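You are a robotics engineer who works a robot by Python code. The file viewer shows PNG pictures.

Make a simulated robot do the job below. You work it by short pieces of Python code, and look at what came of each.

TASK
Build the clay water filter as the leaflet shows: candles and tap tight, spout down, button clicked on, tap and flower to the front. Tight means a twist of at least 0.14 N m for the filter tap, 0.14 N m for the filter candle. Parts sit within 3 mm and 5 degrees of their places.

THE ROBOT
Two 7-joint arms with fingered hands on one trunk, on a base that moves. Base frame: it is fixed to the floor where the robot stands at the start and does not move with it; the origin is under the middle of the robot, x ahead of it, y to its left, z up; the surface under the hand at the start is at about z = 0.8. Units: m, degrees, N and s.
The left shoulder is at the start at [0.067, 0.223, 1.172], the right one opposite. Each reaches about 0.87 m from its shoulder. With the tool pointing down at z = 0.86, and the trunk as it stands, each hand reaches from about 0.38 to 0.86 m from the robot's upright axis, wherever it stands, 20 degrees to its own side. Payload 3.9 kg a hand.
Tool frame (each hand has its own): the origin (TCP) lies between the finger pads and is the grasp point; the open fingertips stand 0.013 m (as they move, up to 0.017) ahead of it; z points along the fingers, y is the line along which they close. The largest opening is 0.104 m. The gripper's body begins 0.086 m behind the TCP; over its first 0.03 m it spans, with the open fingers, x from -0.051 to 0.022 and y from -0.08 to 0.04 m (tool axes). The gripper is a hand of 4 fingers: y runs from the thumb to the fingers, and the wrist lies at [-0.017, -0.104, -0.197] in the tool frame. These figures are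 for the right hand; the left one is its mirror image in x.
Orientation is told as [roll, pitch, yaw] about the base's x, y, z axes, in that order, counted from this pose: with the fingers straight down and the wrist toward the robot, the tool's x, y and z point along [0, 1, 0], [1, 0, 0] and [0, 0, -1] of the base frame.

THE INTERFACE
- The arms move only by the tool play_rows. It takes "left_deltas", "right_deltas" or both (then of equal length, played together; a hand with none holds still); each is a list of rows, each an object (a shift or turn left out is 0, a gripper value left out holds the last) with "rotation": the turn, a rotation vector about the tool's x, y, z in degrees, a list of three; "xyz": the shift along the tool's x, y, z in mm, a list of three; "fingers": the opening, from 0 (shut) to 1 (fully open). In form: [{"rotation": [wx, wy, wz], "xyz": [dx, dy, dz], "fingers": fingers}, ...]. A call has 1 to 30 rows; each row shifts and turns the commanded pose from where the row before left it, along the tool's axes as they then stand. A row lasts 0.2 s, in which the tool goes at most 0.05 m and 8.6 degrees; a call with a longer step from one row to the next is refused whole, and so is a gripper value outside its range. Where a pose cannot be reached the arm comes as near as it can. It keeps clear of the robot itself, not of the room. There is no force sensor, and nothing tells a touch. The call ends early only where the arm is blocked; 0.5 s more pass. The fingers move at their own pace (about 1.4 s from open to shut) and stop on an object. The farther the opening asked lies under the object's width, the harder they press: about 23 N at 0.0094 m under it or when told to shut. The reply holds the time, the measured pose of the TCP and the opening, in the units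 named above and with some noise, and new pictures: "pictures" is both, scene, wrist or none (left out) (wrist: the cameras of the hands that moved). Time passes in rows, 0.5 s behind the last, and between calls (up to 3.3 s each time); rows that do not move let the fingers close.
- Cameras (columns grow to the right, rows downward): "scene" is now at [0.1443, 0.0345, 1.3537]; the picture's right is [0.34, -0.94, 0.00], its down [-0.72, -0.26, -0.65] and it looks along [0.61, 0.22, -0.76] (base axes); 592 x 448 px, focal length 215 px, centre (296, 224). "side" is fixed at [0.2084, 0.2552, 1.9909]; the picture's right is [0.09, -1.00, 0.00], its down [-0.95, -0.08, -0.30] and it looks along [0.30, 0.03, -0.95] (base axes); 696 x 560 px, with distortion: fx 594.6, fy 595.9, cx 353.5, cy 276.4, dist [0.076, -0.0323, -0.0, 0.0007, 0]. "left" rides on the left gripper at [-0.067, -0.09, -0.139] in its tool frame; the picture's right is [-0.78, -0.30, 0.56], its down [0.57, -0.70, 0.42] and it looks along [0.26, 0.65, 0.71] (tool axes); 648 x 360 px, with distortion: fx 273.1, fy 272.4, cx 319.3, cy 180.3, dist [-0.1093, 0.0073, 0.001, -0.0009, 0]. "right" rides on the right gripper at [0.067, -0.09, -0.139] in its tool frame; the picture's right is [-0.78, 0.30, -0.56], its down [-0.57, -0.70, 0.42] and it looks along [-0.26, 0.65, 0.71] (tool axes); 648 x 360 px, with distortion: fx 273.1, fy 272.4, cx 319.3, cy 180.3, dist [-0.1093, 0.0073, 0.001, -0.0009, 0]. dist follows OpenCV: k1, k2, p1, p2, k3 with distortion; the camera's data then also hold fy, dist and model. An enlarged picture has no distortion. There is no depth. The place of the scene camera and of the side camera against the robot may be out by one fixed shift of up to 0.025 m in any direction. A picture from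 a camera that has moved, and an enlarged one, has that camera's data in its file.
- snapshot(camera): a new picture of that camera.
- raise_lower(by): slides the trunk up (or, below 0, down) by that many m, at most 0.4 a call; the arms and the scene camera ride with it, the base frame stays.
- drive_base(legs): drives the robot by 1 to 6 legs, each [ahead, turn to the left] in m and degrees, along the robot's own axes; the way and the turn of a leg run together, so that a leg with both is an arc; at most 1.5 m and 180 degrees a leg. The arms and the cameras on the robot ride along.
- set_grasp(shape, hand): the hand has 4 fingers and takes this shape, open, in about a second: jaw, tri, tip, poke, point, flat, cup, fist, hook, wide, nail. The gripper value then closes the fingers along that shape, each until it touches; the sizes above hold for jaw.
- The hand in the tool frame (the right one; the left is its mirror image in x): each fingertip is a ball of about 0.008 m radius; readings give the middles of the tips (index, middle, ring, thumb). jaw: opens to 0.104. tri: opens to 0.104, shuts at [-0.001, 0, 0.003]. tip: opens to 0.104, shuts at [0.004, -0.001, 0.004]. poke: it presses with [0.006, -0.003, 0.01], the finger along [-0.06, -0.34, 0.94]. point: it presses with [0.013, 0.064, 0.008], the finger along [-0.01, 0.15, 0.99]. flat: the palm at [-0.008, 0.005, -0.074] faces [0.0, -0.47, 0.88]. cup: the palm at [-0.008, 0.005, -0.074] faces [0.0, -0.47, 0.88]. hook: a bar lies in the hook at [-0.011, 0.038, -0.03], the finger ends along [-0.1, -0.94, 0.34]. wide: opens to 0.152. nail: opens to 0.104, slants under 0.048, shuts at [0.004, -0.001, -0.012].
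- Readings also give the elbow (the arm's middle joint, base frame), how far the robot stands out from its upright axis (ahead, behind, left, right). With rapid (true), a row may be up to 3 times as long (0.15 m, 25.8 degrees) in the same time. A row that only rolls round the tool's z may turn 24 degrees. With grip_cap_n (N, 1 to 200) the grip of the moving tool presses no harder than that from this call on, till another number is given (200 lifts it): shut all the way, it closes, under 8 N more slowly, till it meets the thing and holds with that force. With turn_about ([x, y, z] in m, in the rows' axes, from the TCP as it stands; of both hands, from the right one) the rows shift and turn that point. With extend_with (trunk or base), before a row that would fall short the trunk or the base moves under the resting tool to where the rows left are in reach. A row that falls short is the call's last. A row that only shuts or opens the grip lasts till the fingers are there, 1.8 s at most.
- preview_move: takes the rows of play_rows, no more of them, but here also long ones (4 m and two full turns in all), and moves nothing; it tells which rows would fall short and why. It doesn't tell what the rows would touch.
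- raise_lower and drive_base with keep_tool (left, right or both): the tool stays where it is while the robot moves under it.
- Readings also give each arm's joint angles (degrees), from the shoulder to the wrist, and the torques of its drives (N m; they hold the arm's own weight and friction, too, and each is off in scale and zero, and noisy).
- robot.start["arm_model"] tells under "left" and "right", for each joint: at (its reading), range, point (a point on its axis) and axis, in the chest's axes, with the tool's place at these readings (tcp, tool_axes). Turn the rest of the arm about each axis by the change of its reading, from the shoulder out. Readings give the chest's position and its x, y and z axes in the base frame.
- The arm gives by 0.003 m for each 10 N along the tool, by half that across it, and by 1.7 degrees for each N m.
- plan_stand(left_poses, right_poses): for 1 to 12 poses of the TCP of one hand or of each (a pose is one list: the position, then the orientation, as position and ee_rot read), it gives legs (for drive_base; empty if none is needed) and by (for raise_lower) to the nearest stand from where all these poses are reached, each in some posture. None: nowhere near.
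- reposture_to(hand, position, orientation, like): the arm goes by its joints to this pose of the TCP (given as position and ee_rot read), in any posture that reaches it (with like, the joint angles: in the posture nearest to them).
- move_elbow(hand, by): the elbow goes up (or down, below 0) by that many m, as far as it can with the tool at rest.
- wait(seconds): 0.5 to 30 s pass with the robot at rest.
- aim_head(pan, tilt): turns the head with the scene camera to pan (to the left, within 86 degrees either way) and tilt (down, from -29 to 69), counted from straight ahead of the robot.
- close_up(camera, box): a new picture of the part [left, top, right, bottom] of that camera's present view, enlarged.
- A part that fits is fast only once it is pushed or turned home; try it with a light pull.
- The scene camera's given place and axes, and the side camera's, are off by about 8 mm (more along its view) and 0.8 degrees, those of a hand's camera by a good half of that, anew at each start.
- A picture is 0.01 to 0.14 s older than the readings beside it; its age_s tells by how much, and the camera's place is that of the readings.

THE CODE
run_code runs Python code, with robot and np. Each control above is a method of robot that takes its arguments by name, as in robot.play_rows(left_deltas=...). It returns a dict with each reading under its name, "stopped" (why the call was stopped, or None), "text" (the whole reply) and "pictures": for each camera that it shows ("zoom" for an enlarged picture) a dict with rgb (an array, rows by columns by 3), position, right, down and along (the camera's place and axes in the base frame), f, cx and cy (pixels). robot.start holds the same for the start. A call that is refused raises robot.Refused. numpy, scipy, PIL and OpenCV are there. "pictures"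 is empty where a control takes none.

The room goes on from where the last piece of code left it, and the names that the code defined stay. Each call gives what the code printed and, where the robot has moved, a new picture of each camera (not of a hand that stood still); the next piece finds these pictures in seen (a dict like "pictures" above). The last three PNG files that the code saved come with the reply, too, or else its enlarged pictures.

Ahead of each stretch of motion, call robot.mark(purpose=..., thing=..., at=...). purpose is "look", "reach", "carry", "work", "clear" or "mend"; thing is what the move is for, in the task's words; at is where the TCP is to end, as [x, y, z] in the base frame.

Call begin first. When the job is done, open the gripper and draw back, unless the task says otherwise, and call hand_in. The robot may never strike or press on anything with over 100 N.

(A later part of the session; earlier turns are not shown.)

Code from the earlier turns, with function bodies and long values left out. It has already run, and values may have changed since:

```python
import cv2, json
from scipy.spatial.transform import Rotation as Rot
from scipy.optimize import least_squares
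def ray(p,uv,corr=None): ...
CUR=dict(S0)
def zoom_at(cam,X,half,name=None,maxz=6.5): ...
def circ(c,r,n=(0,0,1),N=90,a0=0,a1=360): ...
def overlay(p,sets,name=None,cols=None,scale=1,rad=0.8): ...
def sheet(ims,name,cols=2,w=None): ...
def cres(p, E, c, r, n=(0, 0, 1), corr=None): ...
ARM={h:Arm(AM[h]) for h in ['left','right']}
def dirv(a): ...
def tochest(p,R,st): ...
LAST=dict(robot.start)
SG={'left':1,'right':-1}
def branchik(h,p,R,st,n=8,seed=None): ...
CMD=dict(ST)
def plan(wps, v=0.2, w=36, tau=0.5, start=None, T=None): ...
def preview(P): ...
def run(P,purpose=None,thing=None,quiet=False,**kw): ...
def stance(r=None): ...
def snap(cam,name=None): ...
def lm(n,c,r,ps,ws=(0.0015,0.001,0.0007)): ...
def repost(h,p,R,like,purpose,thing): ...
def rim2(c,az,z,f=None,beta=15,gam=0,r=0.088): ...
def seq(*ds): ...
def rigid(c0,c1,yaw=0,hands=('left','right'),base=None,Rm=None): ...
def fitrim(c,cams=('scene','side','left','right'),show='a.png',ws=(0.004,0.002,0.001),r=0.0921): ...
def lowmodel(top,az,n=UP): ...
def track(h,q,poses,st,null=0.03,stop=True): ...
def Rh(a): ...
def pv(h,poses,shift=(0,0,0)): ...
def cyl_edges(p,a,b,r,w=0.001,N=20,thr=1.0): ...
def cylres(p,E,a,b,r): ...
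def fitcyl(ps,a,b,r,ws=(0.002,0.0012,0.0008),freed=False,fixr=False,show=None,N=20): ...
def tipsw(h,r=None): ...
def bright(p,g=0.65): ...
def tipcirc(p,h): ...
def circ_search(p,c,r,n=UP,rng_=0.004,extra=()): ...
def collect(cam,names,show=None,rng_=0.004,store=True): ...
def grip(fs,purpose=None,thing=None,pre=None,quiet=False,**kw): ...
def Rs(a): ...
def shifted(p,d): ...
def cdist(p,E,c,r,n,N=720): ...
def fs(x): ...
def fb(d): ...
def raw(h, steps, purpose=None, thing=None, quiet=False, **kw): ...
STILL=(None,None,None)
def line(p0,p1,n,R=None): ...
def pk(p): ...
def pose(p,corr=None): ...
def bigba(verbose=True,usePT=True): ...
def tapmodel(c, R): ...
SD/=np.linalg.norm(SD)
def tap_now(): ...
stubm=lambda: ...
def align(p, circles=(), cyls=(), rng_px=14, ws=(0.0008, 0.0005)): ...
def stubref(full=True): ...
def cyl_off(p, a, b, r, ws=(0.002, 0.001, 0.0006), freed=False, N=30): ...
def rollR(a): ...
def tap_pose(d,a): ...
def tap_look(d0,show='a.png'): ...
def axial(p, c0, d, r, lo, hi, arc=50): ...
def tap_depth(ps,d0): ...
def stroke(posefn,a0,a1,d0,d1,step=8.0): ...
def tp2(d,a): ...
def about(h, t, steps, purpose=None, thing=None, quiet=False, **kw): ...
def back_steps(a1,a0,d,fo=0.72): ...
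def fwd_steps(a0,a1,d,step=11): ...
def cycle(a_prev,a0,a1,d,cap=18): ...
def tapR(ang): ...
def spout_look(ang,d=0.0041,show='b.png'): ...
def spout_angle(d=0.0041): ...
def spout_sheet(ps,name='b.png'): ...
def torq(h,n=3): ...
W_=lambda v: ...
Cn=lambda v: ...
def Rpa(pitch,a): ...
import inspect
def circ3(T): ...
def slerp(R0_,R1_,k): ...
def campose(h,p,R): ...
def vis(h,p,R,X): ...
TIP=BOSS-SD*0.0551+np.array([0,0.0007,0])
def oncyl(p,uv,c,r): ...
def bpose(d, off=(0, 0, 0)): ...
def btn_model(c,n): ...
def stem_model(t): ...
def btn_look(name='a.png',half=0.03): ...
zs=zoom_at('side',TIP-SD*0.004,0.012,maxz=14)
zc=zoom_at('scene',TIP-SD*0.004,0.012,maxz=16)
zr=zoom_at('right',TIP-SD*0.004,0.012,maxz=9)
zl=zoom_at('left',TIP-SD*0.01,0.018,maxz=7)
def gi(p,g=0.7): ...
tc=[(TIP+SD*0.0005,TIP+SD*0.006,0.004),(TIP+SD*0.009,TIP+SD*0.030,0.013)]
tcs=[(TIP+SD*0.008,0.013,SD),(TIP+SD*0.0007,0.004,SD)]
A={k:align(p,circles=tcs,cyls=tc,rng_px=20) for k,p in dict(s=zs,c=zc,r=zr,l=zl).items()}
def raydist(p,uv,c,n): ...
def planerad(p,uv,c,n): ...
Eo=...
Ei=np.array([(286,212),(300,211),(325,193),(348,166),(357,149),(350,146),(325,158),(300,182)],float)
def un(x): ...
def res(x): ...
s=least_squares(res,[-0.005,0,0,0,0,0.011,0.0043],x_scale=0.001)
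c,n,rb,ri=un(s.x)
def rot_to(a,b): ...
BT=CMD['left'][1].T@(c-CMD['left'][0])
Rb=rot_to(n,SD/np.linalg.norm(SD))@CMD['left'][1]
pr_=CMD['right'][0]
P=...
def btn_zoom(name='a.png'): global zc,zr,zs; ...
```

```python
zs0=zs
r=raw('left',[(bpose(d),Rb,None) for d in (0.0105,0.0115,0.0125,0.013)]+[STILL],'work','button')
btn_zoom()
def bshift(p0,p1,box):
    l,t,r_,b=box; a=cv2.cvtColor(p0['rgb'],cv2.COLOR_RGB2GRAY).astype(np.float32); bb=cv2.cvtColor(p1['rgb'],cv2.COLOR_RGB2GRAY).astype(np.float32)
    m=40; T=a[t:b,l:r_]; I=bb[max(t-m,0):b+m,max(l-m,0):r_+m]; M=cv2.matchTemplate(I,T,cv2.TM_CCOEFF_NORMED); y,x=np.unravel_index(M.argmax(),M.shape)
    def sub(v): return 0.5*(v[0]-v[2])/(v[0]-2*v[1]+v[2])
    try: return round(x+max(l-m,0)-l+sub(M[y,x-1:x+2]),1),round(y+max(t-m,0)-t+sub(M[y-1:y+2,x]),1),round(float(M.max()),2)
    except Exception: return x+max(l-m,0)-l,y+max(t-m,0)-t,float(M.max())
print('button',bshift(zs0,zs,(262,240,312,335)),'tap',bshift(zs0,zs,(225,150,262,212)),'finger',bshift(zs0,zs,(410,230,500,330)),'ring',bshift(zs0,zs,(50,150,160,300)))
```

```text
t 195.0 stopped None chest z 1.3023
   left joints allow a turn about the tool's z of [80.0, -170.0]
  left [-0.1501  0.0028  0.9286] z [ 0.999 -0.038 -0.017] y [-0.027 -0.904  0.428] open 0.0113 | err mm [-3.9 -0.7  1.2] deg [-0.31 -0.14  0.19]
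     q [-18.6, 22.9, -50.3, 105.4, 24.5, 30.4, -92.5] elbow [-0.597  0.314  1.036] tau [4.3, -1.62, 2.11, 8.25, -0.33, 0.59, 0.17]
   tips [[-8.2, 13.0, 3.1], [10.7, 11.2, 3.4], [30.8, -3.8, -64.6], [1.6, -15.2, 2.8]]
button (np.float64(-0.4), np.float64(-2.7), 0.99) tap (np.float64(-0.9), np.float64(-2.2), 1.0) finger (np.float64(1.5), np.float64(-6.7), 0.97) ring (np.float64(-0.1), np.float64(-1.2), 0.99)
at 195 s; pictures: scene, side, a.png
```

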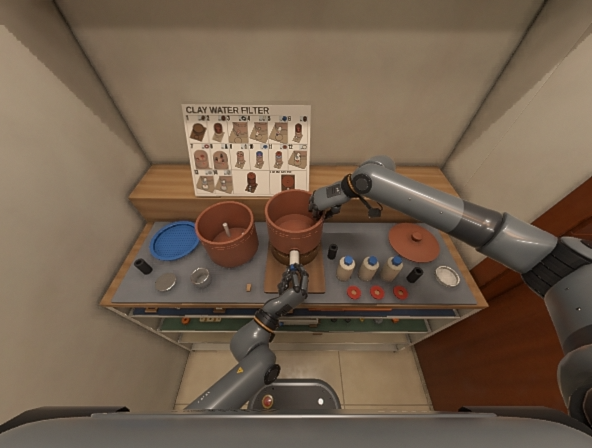

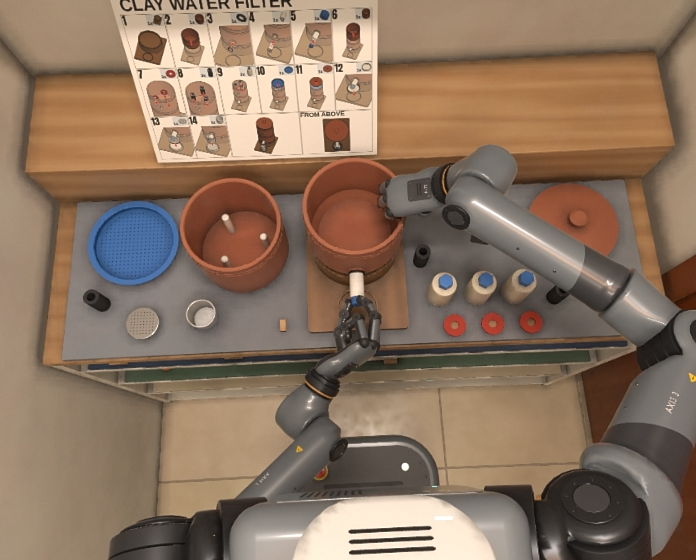

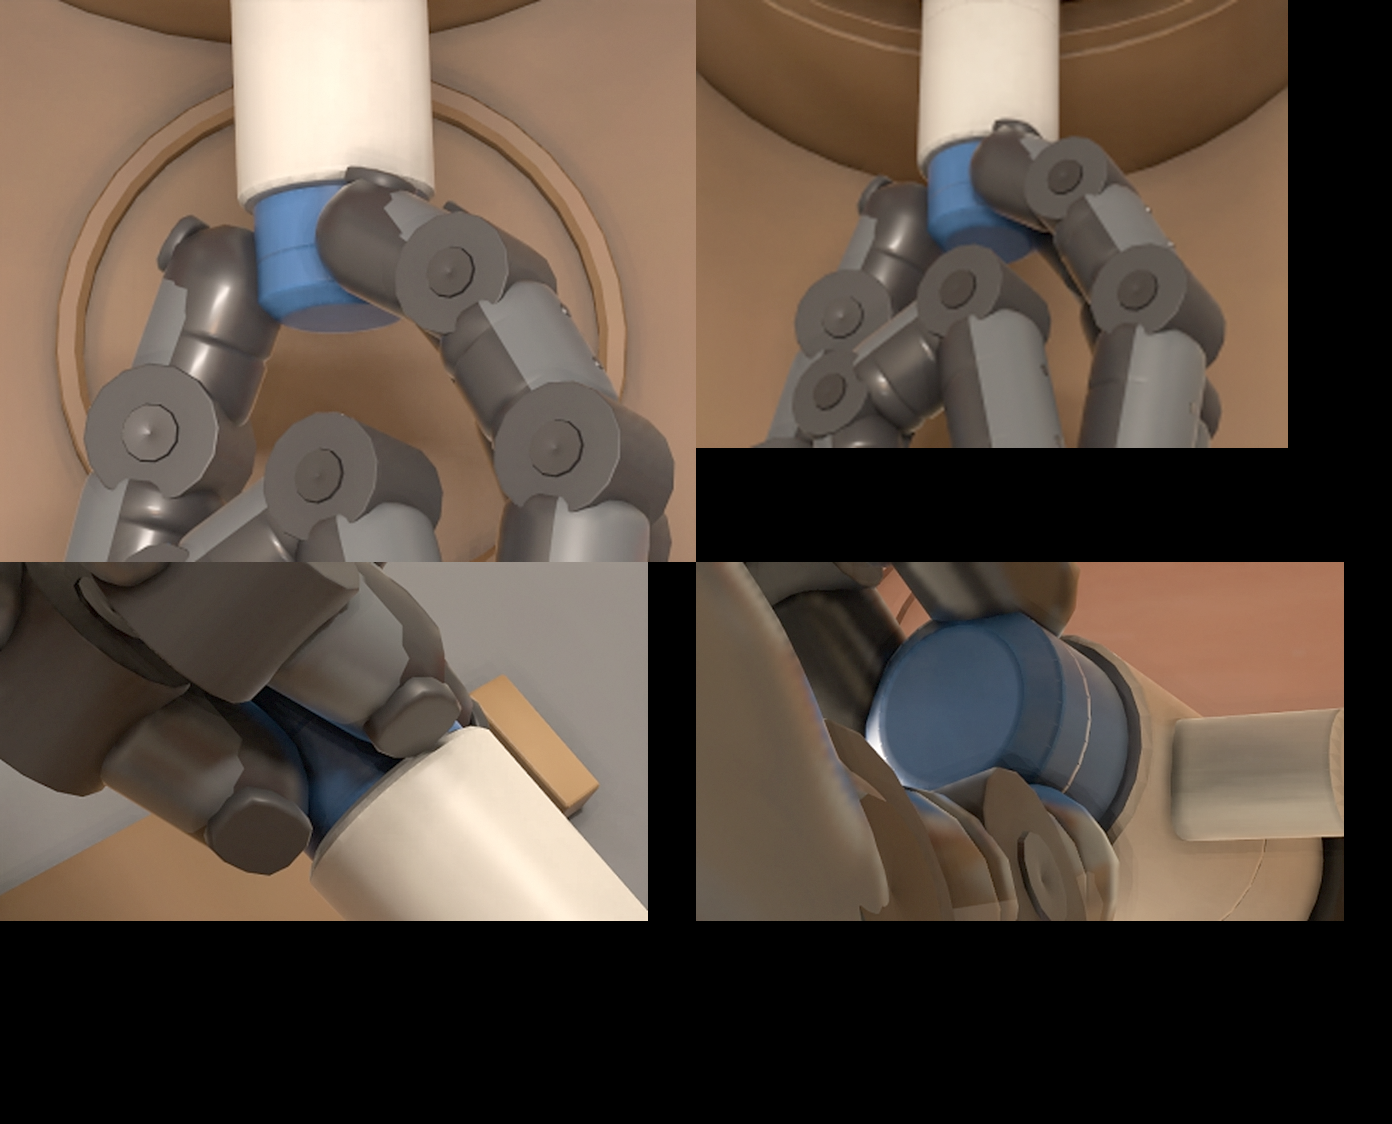

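```python
r=raw('left',[(bpose(d),Rb,None) for d in (0.011,0.009,0.0078,0.007,0.0067)]+[STILL],'work','button')
btn_zoom()
print('button',bshift(zs0,zs,(262,240,312,335)),'tap',bshift(zs0,zs,(225,150,262,200)),'finger',bshift(zs0,zs,(410,230,500,330)),'ring',bshift(zs0,zs,(50,150,160,300)))
```

```text
t 196.4 stopped None chest z 1.3015
   left joints allow a turn about the tool's z of [70.0, -260.0]
  left [-0.151   0.0038  0.9286] z [ 0.999 -0.036 -0.02 ] y [-0.024 -0.904  0.428] open 0.0108 | err mm [1.5 0.3 1.2] deg [-0.31 -0.01  0.3 ]
     q [-19.0, 23.1, -50.3, 105.8, 24.3, 30.4, -92.6] elbow [-0.598  0.313  1.038] tau [1.7, -0.52, -0.68, 8.43, -0.74, 0.92, 0.17]
   tips [[-8.2, 13.0, 3.1], [10.7, 11.2, 3.4], [30.8, -3.8, -64.6], [1.6, -15.2, 2.8]]
button (np.float64(-1.3), np.float64(-1.0), 1.0) tap (np.float64(-1.7), np.float64(-0.8), 1.0) finger (np.float64(-0.2), np.float64(1.6), 0.98) ring (np.float64(-0.8), np.float64(1.2), 0.98)
at 196 s; pictures: scene, side, a.png
```

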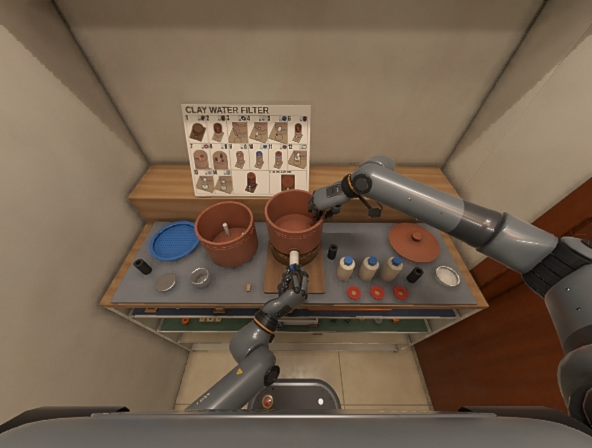

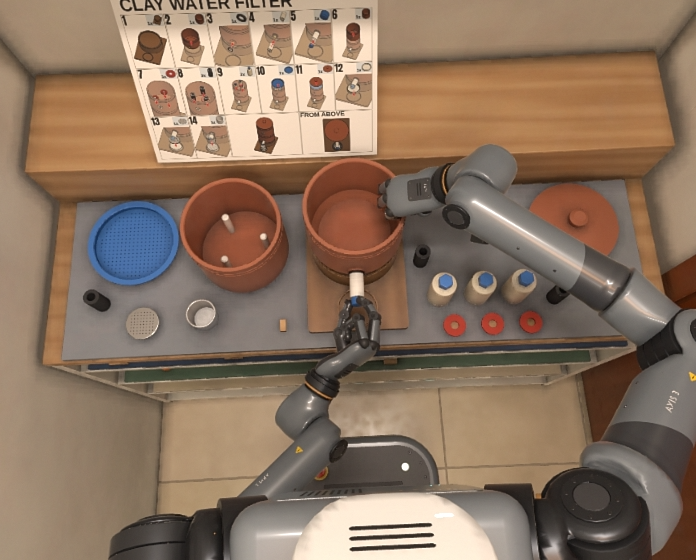

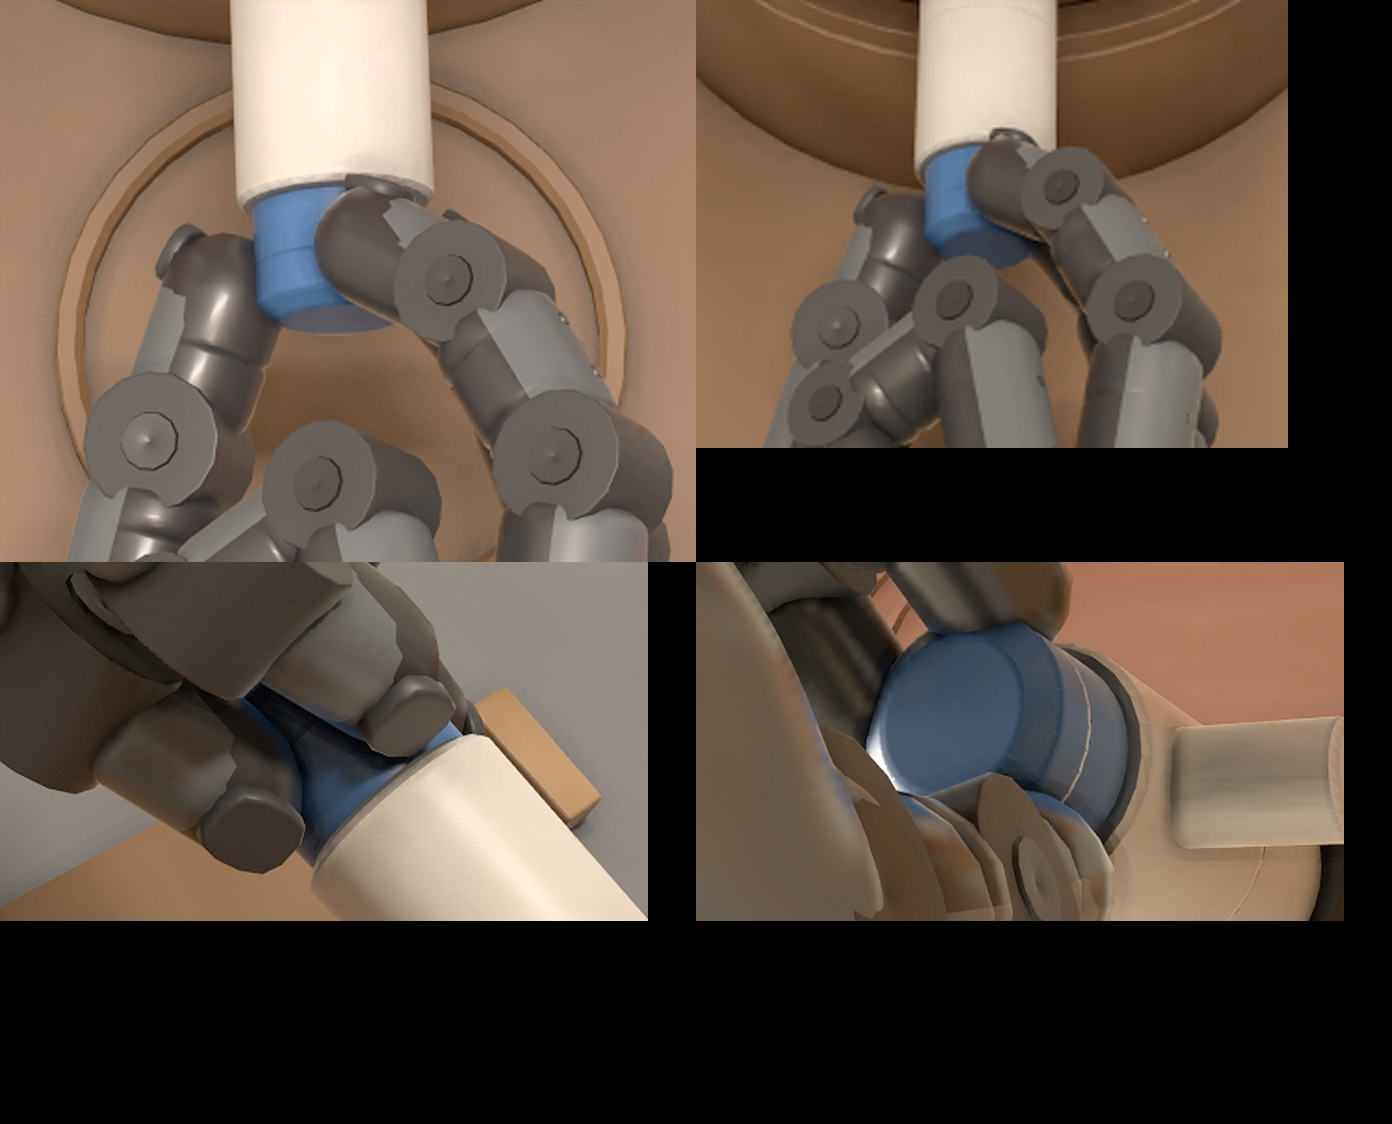

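```python
r=raw('left',[(bpose(d),Rb,None) for d in (0.0062,0.0057)]+[STILL],'work','button')
btn_zoom()
print('button',bshift(zs0,zs,(262,240,312,335)),'tap',bshift(zs0,zs,(225,150,262,200)),'finger',bshift(zs0,zs,(410,230,500,330)),'ring',bshift(zs0,zs,(50,150,160,300)))
f=fitrim([0.0053,0.0001,1.019],cams=('scene','side','right'),show='b.png'); print(f if not isinstance(f,dict) else (f['c'],f['r'],f['n']))
```

```text
t 197.0 stopped None chest z 1.3015
   left joints allow a turn about the tool's z of [70.0, -260.0]
  left [-0.1511  0.0038  0.9287] z [ 0.999 -0.036 -0.019] y [-0.024 -0.904  0.427] open 0.0108 | err mm [2.4 0.2 1.3] deg [-0.27 -0.02  0.31]
     q [-19.1, 23.1, -50.3, 105.9, 24.2, 30.3, -92.6] elbow [-0.598  0.313  1.038] tau [1.2, -0.44, -0.84, 8.53, -0.69, 0.84, 0.22]
   tips [[-8.2, 13.0, 3.1], [10.7, 11.2, 3.4], [30.8, -3.8, -64.6], [0.2, -16.8, 2.7]]
button (np.float64(-1.1), np.float64(-0.2), 1.0) tap (np.float64(-1.3), np.float64(-0.6), 1.0) finger (np.float64(-0.9), np.float64(2.9), 0.98) ring (np.float64(-0.2), np.float64(-0.2), 0.99)
rim c [0.0056 0.0002 1.0187] r 0.0921 med 0.11 [125, 127, 90] [0.0042 0.0003 1.    ]
(array([0.0056, 0.0002, 1.0187]), 0.0921, array([0.0042, 0.0003, 1.    ]))
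at 197 s; pictures: scene, side, a.png, b.png
```

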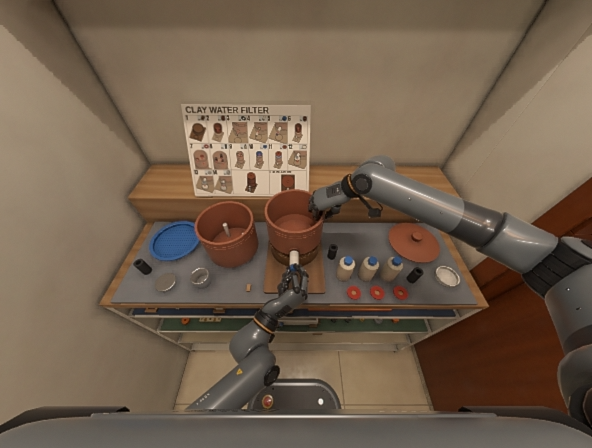

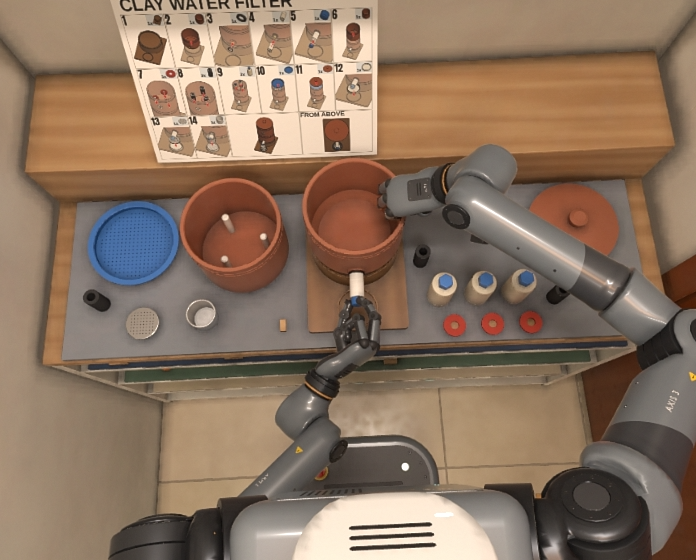

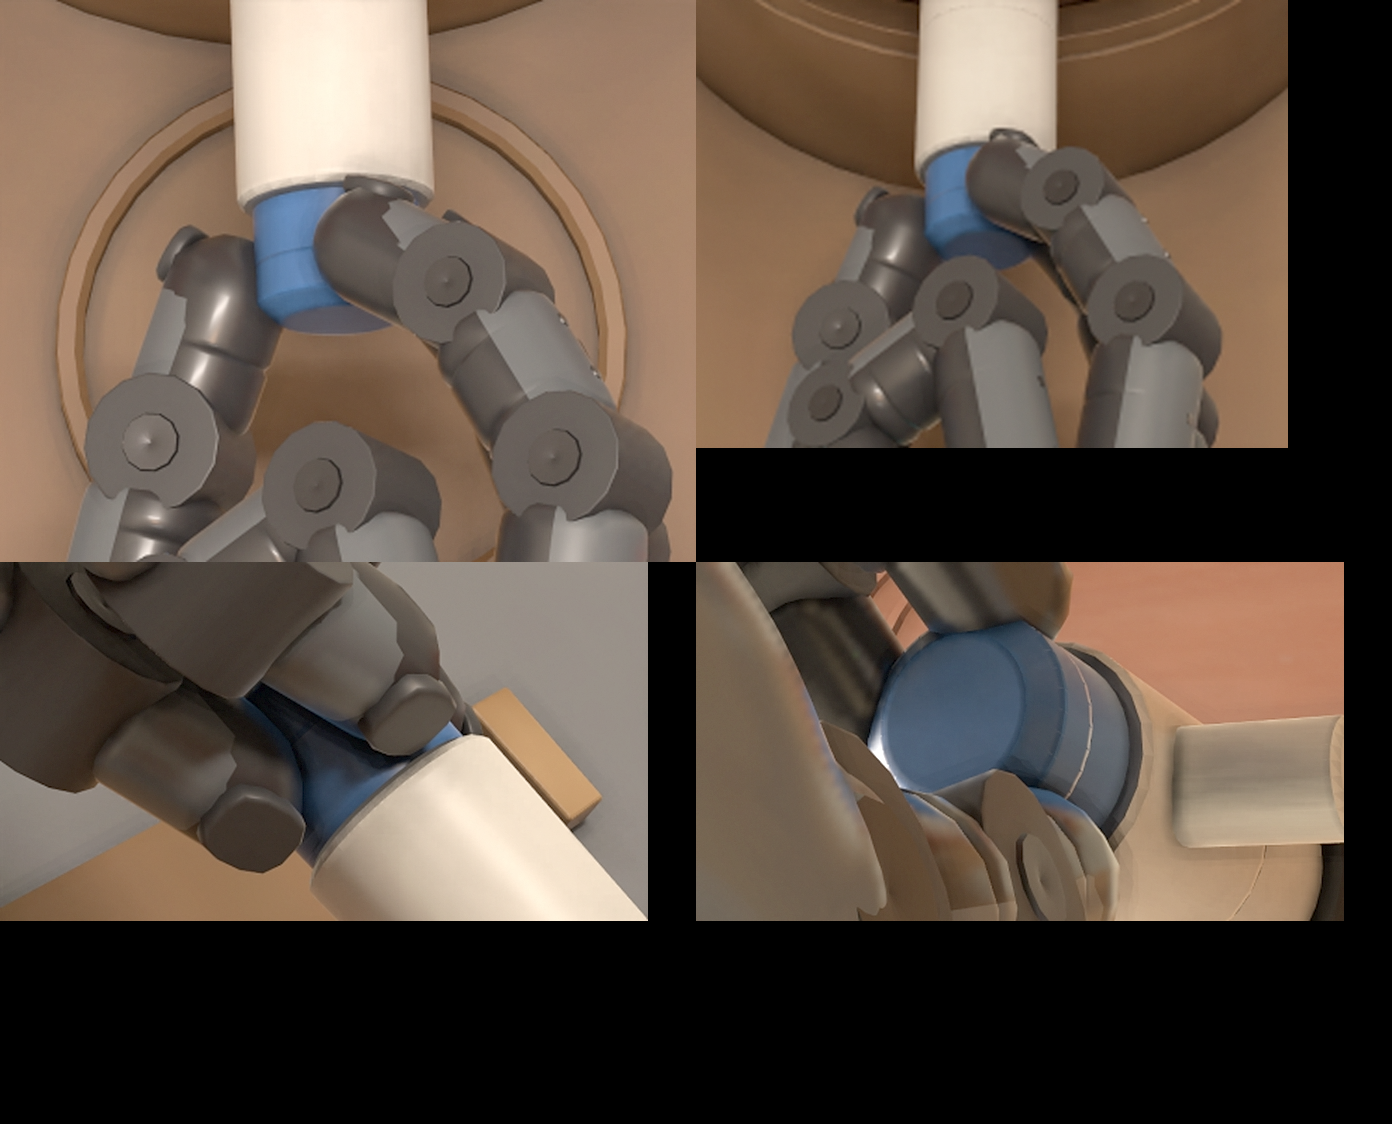

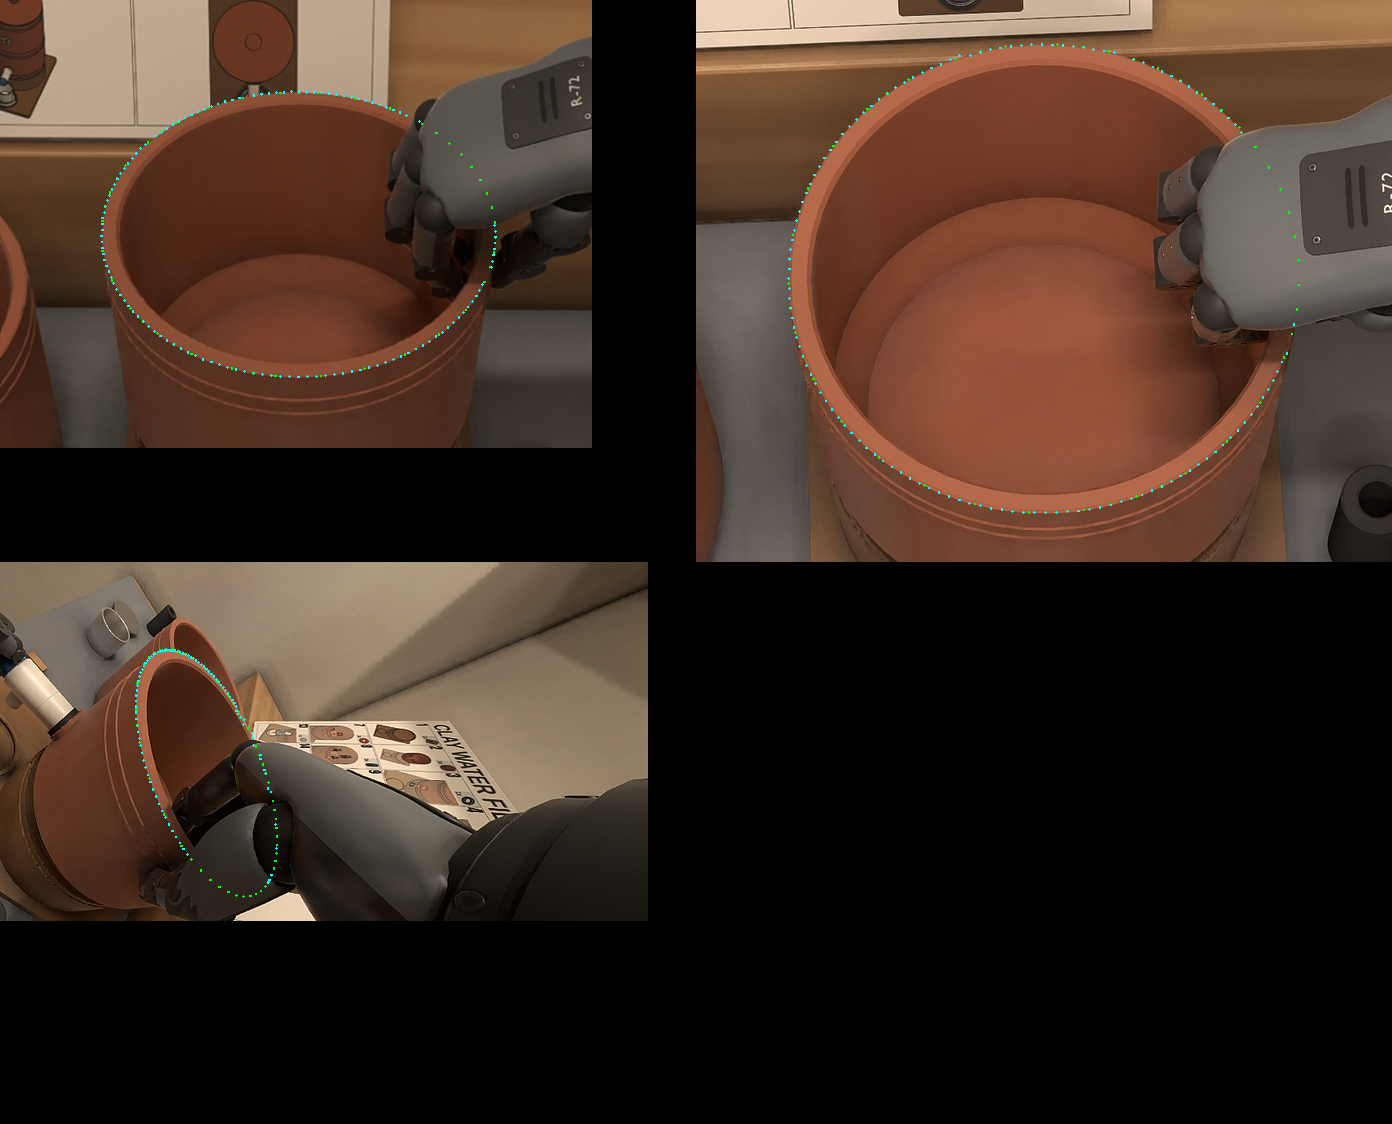

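```python
pr0=CMD['right'][0].copy()
r=raw('right',[(pr0+np.array(d)*0.001,None,None) for d in ((-0.5,0,1.5),(-1.3,0,3),(-2.2,0,3.5),(-3,0,3.5))]+[STILL],'mend','lower pot')
btn_zoom()
print('button',bshift(zs0,zs,(262,240,312,335)),'tap',bshift(zs0,zs,(225,150,262,200)),'finger',bshift(zs0,zs,(410,230,500,330)),'ring',bshift(zs0,zs,(50,150,160,300)))
f=fitrim([0.0045,0.0001,1.019],cams=('scene','side','right'),show=None)
```

```text
t 198.1 stopped None chest z 1.3012
   right joints allow a turn about the tool's z of [180.0, -160.0]
  right [ 0.0014 -0.0874  0.9882] z [ 0.254  0.001 -0.967] y [-0.001  1.     0.001] open 0.0049 | err mm [ 2.2  0.3 -0.3] deg [ 0.05  0.29 -0.06]
     q [46.9, 53.6, -52.5, 103.5, 83.6, -53.6, -46.8] elbow [-0.31  -0.413  1.205] tau [17.33, 4.47, 9.1, 5.0, -0.28, 0.49, 0.25]
   tips [[7.6, 8.9, 2.8], [-10.5, 10.0, 3.6], [-30.5, 13.4, -0.2], [0.0, -9.5, 2.1]]
button (np.float64(-6.4), np.float64(3.7), 0.99) tap (np.float64(-6.0), np.float64(3.0), 1.0) finger (np.float64(-5.4), np.float64(5.8), 0.98) ring (np.float64(-1.0), np.float64(1.9), 0.93)
rim c [ 0.0044 -0.0005  1.0199] r 0.0921 med 0.18 [128, 128, 89] [0.0074 0.0044 1.    ]
at 198 s; pictures: scene, side, a.png
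```

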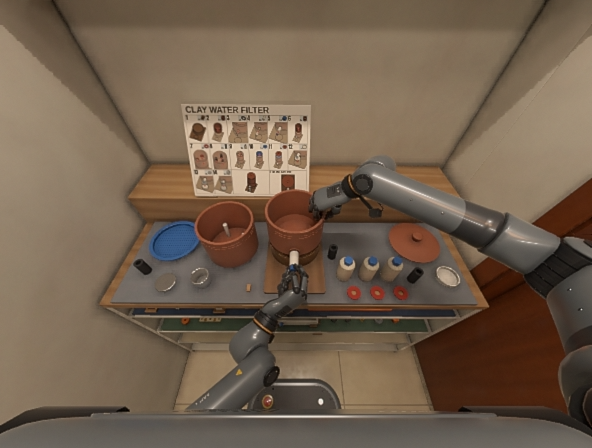

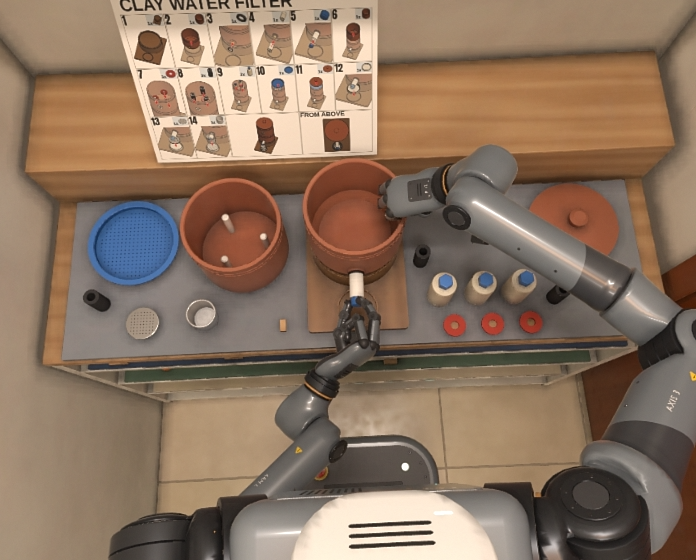

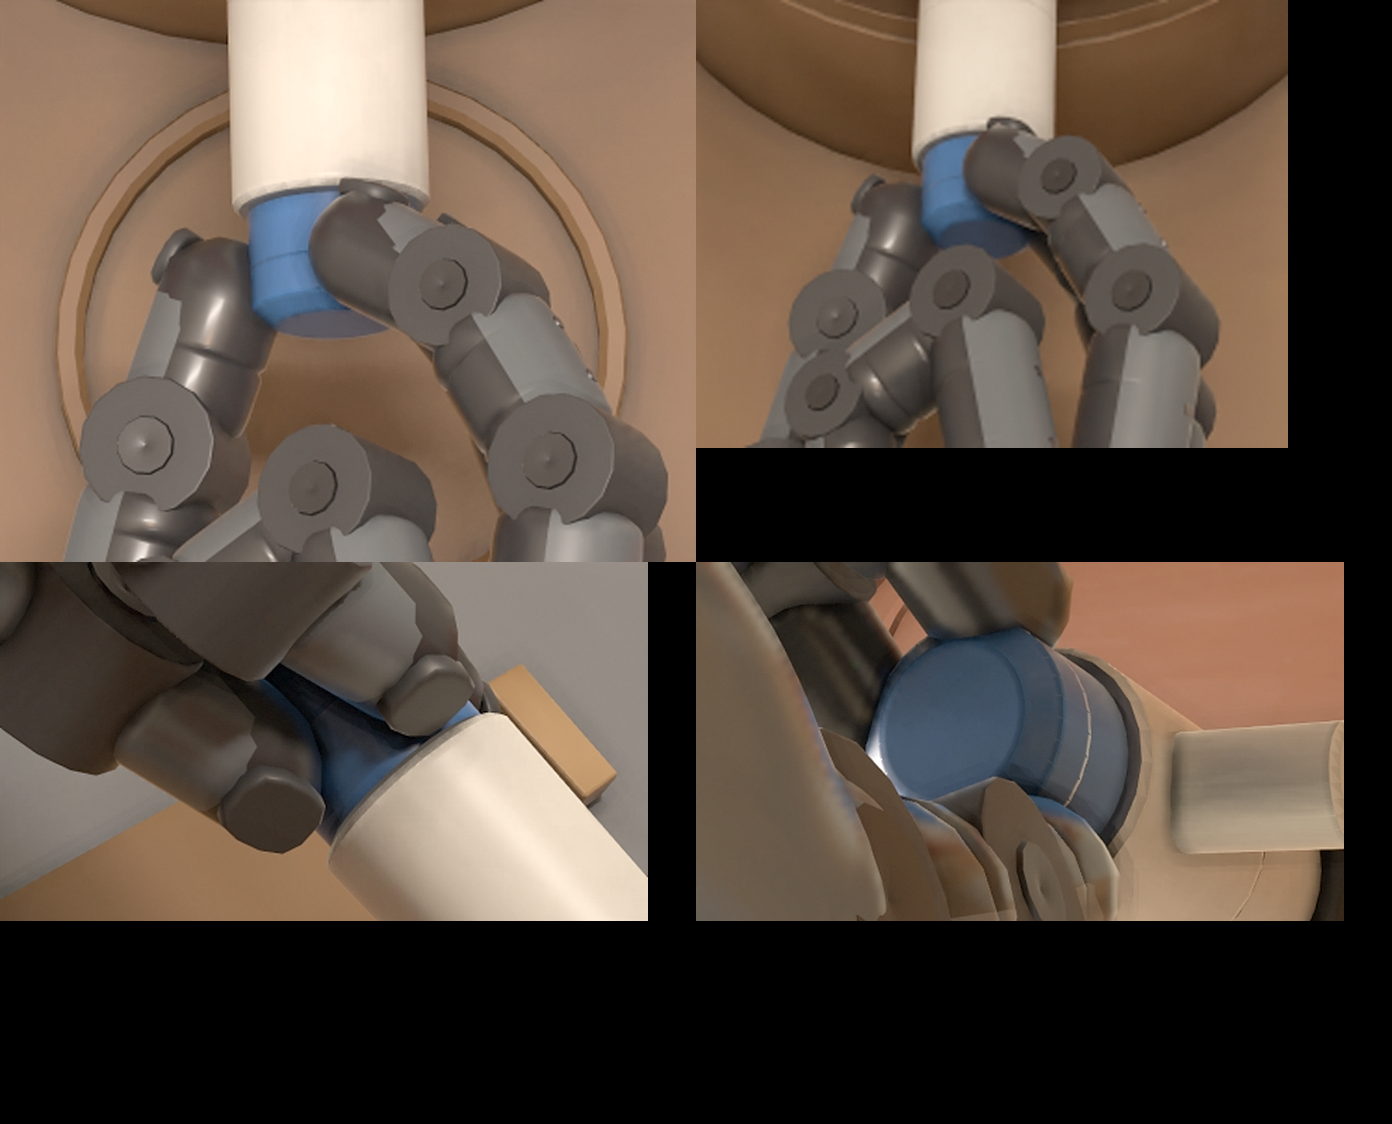

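```python
pl0=CMD['left'][0].copy(); pr0=CMD['right'][0].copy()
ks=(0.25,0.6,0.9,1,1)
P={'left':[(pl0+k*np.array([-0.0007,-0.0026,0]),CMD['left'][1],0.0) for k in ks],'right':[(pr0+k*np.array([-0.0007,0,0]),CMD['right'][1],0.0) for k in ks]}
r=run(P,'mend','lower pot')
btn_zoom()
print('button',bshift(zs0,zs,(262,240,312,335)),'tap',bshift(zs0,zs,(225,150,262,200)),'finger',bshift(zs0,zs,(410,230,500,330)),'ring',bshift(zs0,zs,(50,150,160,300)))
f=fitrim([0.004,0.0001,1.019],cams=('scene','side','right'),show=None)
```

```text
t 199.2 stopped None chest z 1.3012
   left joints allow a turn about the tool's z of [70.0, -270.0]
   right joints allow a turn about the tool's z of [180.0, -160.0]
  left [-0.1516  0.0028  0.9275] z [ 0.999 -0.034 -0.022] y [-0.021 -0.904  0.428] open 0.0107 | err mm [2.5 1.9 0.1] deg [-0.32  0.13  0.42]
     q [-19.3, 22.9, -50.4, 105.9, 24.1, 30.4, -92.9] elbow [-0.603  0.312  1.036] tau [1.78, -1.96, -2.36, 7.85, -0.67, 0.04, 0.37]
  right [-0.     -0.0881  0.9882] z [ 0.258 -0.001 -0.966] y [-0.001  1.    -0.001] open 0.0046 | err mm [ 1.5 -0.4 -0.3] deg [-0.07  0.07 -0.06]
     q [46.8, 53.7, -52.5, 103.8, 83.3, -53.4, -46.6] elbow [-0.309 -0.412  1.205] tau [17.6, 2.86, 8.4, 5.66, 0.32, 0.4, 0.22]
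button (np.float64(-1.8), np.float64(6.5), 0.99) tap (np.float64(-2.0), np.float64(5.9), 1.0) finger (np.float64(1.1), np.float64(8.5), 0.97) ring (np.float64(0.2), np.float64(1.4), 0.97)
rim c [ 0.004  -0.0008  1.0196] r 0.0921 med 0.15 [129, 125, 94] [ 0.0056 -0.0007  1.    ]
at 199 s; pictures: scene, side, a.png
```

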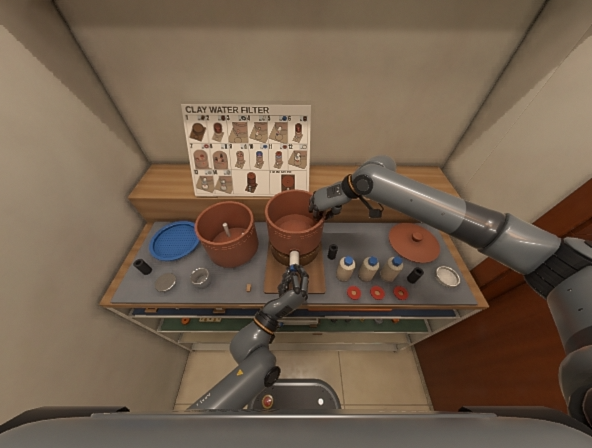

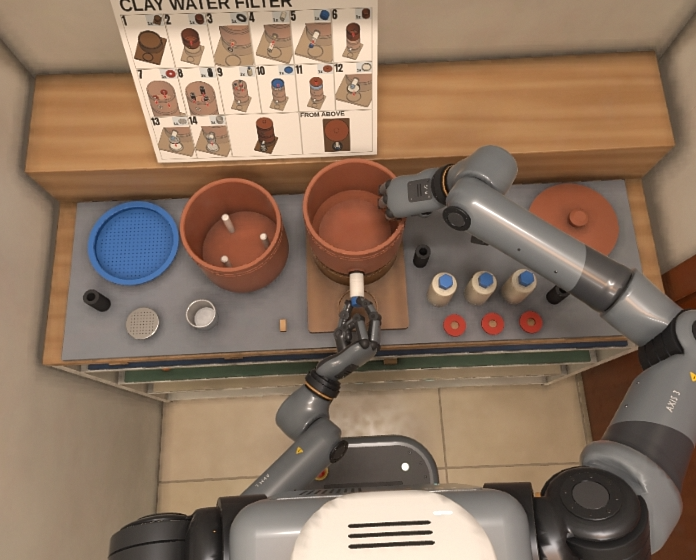

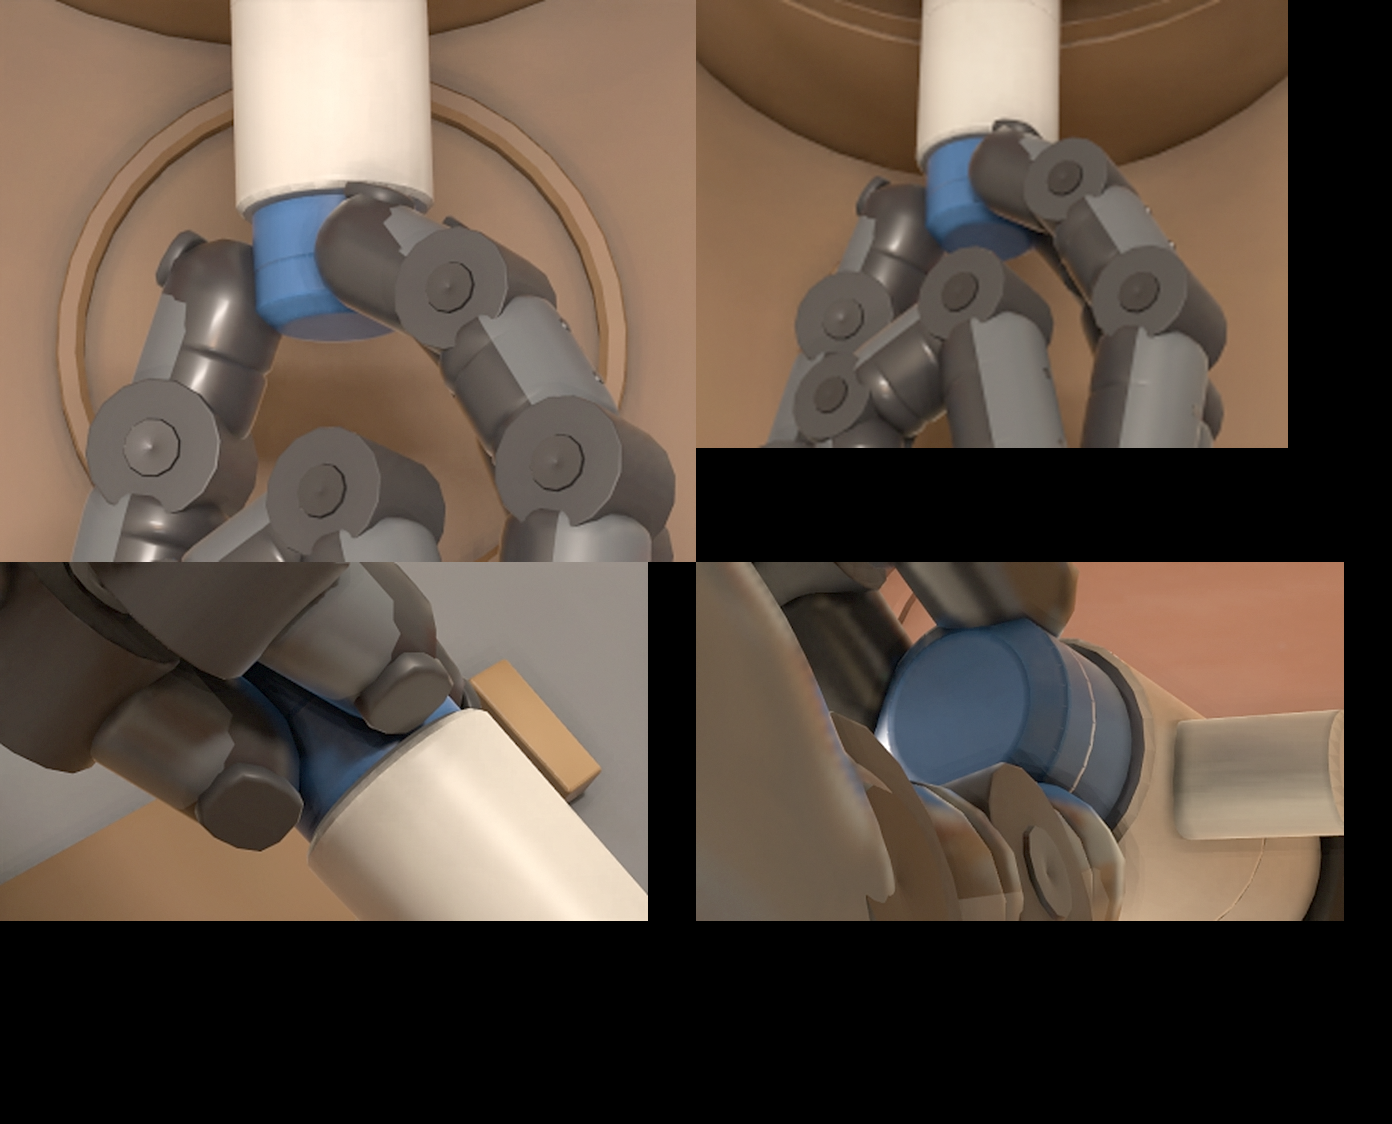

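```python
UC=np.array([0.0035,0.2281,0.9643])
f=fitrim(UC,cams=('scene','side'),show=None); 
ps=[zoom_at(c_,UC-[0,0,0.06],0.08) for c_ in ('scene','side')]
pegs=[UC+0.05*dirv(a)-[0,0,0.069] for a in (30,-90,150)]
sheet([overlay(bright(p,0.7),[np.vstack([circ(q,0.006,N=16) for q in pegs])],scale=1.5) for p in ps],'a.png')
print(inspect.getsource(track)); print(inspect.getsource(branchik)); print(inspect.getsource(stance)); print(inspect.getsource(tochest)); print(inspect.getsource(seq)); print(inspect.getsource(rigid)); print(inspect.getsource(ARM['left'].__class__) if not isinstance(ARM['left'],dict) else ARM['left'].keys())
```

```text
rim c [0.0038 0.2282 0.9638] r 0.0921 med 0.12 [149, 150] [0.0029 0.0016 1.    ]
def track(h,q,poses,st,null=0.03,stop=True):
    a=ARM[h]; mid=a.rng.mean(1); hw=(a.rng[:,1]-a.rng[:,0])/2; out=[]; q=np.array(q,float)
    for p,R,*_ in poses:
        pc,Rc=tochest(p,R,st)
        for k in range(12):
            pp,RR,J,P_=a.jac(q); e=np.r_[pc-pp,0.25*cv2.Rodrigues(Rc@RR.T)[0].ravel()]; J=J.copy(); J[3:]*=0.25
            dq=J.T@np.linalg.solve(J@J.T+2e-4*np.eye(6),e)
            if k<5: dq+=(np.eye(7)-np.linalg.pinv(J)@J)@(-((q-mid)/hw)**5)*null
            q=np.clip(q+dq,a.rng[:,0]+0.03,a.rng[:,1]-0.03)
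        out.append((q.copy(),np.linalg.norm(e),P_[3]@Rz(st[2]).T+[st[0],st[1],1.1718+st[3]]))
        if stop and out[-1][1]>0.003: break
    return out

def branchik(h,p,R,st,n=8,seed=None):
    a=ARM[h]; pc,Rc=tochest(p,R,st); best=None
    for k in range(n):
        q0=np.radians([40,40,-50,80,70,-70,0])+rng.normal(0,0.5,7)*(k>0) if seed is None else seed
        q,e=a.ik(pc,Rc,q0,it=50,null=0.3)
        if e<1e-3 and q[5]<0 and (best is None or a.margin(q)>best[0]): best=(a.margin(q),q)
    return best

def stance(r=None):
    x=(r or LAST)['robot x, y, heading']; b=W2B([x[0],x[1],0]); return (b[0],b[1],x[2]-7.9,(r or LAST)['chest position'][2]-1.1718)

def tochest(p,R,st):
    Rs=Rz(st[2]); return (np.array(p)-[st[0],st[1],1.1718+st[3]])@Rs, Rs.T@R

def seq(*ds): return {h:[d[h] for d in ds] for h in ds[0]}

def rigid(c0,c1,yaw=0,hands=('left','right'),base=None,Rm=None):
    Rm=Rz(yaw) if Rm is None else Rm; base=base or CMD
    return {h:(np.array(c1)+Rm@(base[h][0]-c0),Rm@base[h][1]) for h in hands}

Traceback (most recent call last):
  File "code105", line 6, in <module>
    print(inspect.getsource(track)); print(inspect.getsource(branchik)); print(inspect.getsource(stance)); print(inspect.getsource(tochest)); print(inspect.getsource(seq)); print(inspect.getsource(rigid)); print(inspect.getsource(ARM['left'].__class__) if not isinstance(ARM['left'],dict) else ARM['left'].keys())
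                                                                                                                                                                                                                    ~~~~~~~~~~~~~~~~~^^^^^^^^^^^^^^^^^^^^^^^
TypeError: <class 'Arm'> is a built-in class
at 199 s; pictures: none, as the robot has not moved
```

```python
print(np.degrees(ARM['left'].rng).round(0).T, SG)
sheet([overlay(bright(p,0.7),[np.vstack([circ(q,0.006,N=16) for q in pegs])],scale=1.2) for p in ps],'a.png')
LC=np.array([0.0043,-0.0002,1.019])
def Q(h): return np.radians(LAST[h+'_joint angles'])
def chk(h,q,poses,st,every=4,quiet=False):
    o=track(h,q,poses,st,stop=False); worst=max(x[1] for x in o); mg=min(ARM[h].margin(x[0]) for x in o)
    if not quiet:
        for i in sorted(set(list(range(0,len(o),every))+[len(o)-1])): print('  ',h[0],i,np.degrees(o[i][0]).round(0),'e %.4f'%o[i][1],'elbow',o[i][2].round(2))
    print(h,'worst err %.4f'%worst,'margin %.2f'%mg); return o[-1][0]
BETA,GAM=20,8; ZG=UC[2]-0.028
g0=rim2(UC,50,ZG,0.45,BETA,GAM); g0u=rim2(UC,50,UC[2]+0.035,0.45,BETA,GAM)
pl,Rl=CMD['left']; pr_,Rr=CMD['right']
Wl=[(pl+[-0.03,0,0],Rl,0.45),((-0.19,0.09,0.985),slerp(Rl,g0['left'][1],0.25),0.45),((-0.08,0.24,1.03),slerp(Rl,g0['left'][1],0.65),0.45),((0.04,0.29,1.02),g0['left'][1],0.45),g0u['left'],g0['left']]
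Wr=[(pr_+[0,0,0.02],Rr,0.4),(pr_+[-0.01,0.0,0.075],Rr,0.45),((-0.04,0.04,1.075),slerp(Rr,g0['right'][1],0.45),0.45),((-0.055,0.15,1.05),g0['right'][1],0.45),g0u['right'],g0['right']]
PA=plan({'left':Wl,'right':Wr},v=[0.08,0.2,0.2,0.2,0.12,0.08],w=40,tau=0.5); print(len(PA['left'])); print(preview(PA))
st=stance(); qe={}
for h in PA: qe[h]=chk(h,Q(h),PA[h],st)
```

```text
[[ -66.  -23. -147.    2. -164. -115. -172.]
 [ 170.  147.  147.  144.  164.  115.  172.]] {'left': 1, 'right': -1}
24
every row is in reach
   l 0 [-19.  24. -50. 106.  24.  30. -92.] e 0.0000 elbow [-0.6   0.31  1.04]
   l 4 [-25.  30. -49. 116.  23.  25. -91.] e 0.0000 elbow [-0.63  0.34  1.06]
   l 8 [-20.  72. -31. 138.  36.   2. -64.] e 0.0000 elbow [-0.56  0.49  1.2 ]
   l 12 [ 57.  94. -89. 106. -17.  37.  20.] e 0.0000 elbow [-0.42  0.5   1.34]
   l 16 [ 74.  63. -97.  53. -33.  75.  33.] e 0.0000 elbow [-0.28  0.41  1.31]
   l 20 [ 69.  53. -97.  38. -32.  77.  28.] e 0.0000 elbow [-0.26  0.38  1.27]
   l 23 [ 66.  49. -96.  33. -32.  77.  25.] e 0.0000 elbow [-0.26  0.37  1.25]
left worst err 0.0000 margin 5.71
   r 0 [ 47.  53. -53. 104.  83. -53. -46.] e 0.0000 elbow [-0.31 -0.42  1.2 ]
   r 4 [ 49.  55. -51. 106.  84. -56. -44.] e 0.0000 elbow [-0.31 -0.42  1.22]
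   r 8 [ 53.  54. -52. 114.  75. -59. -24.] e 0.0000 elbow [-0.29 -0.41  1.23]
   r 12 [ 61.  37. -63. 112.  49. -69.  12.] e 0.0000 elbow [-0.25 -0.33  1.22]
   r 16 [ 68.  15. -73.  94.  36. -80.  37.] e 0.0000 elbow [-0.23 -0.21  1.21]
   r 20 [ 65.  11. -80.  86.  31. -72.  40.] e 0.0000 elbow [-0.24 -0.2   1.19]
   r 23 [ 64.  10. -82.  83.  29. -69.  41.] e 0.0000 elbow [-0.24 -0.2   1.18]
right worst err 0.0000 margin 28.89
at 199 s; pictures: scene, side, a.png
```

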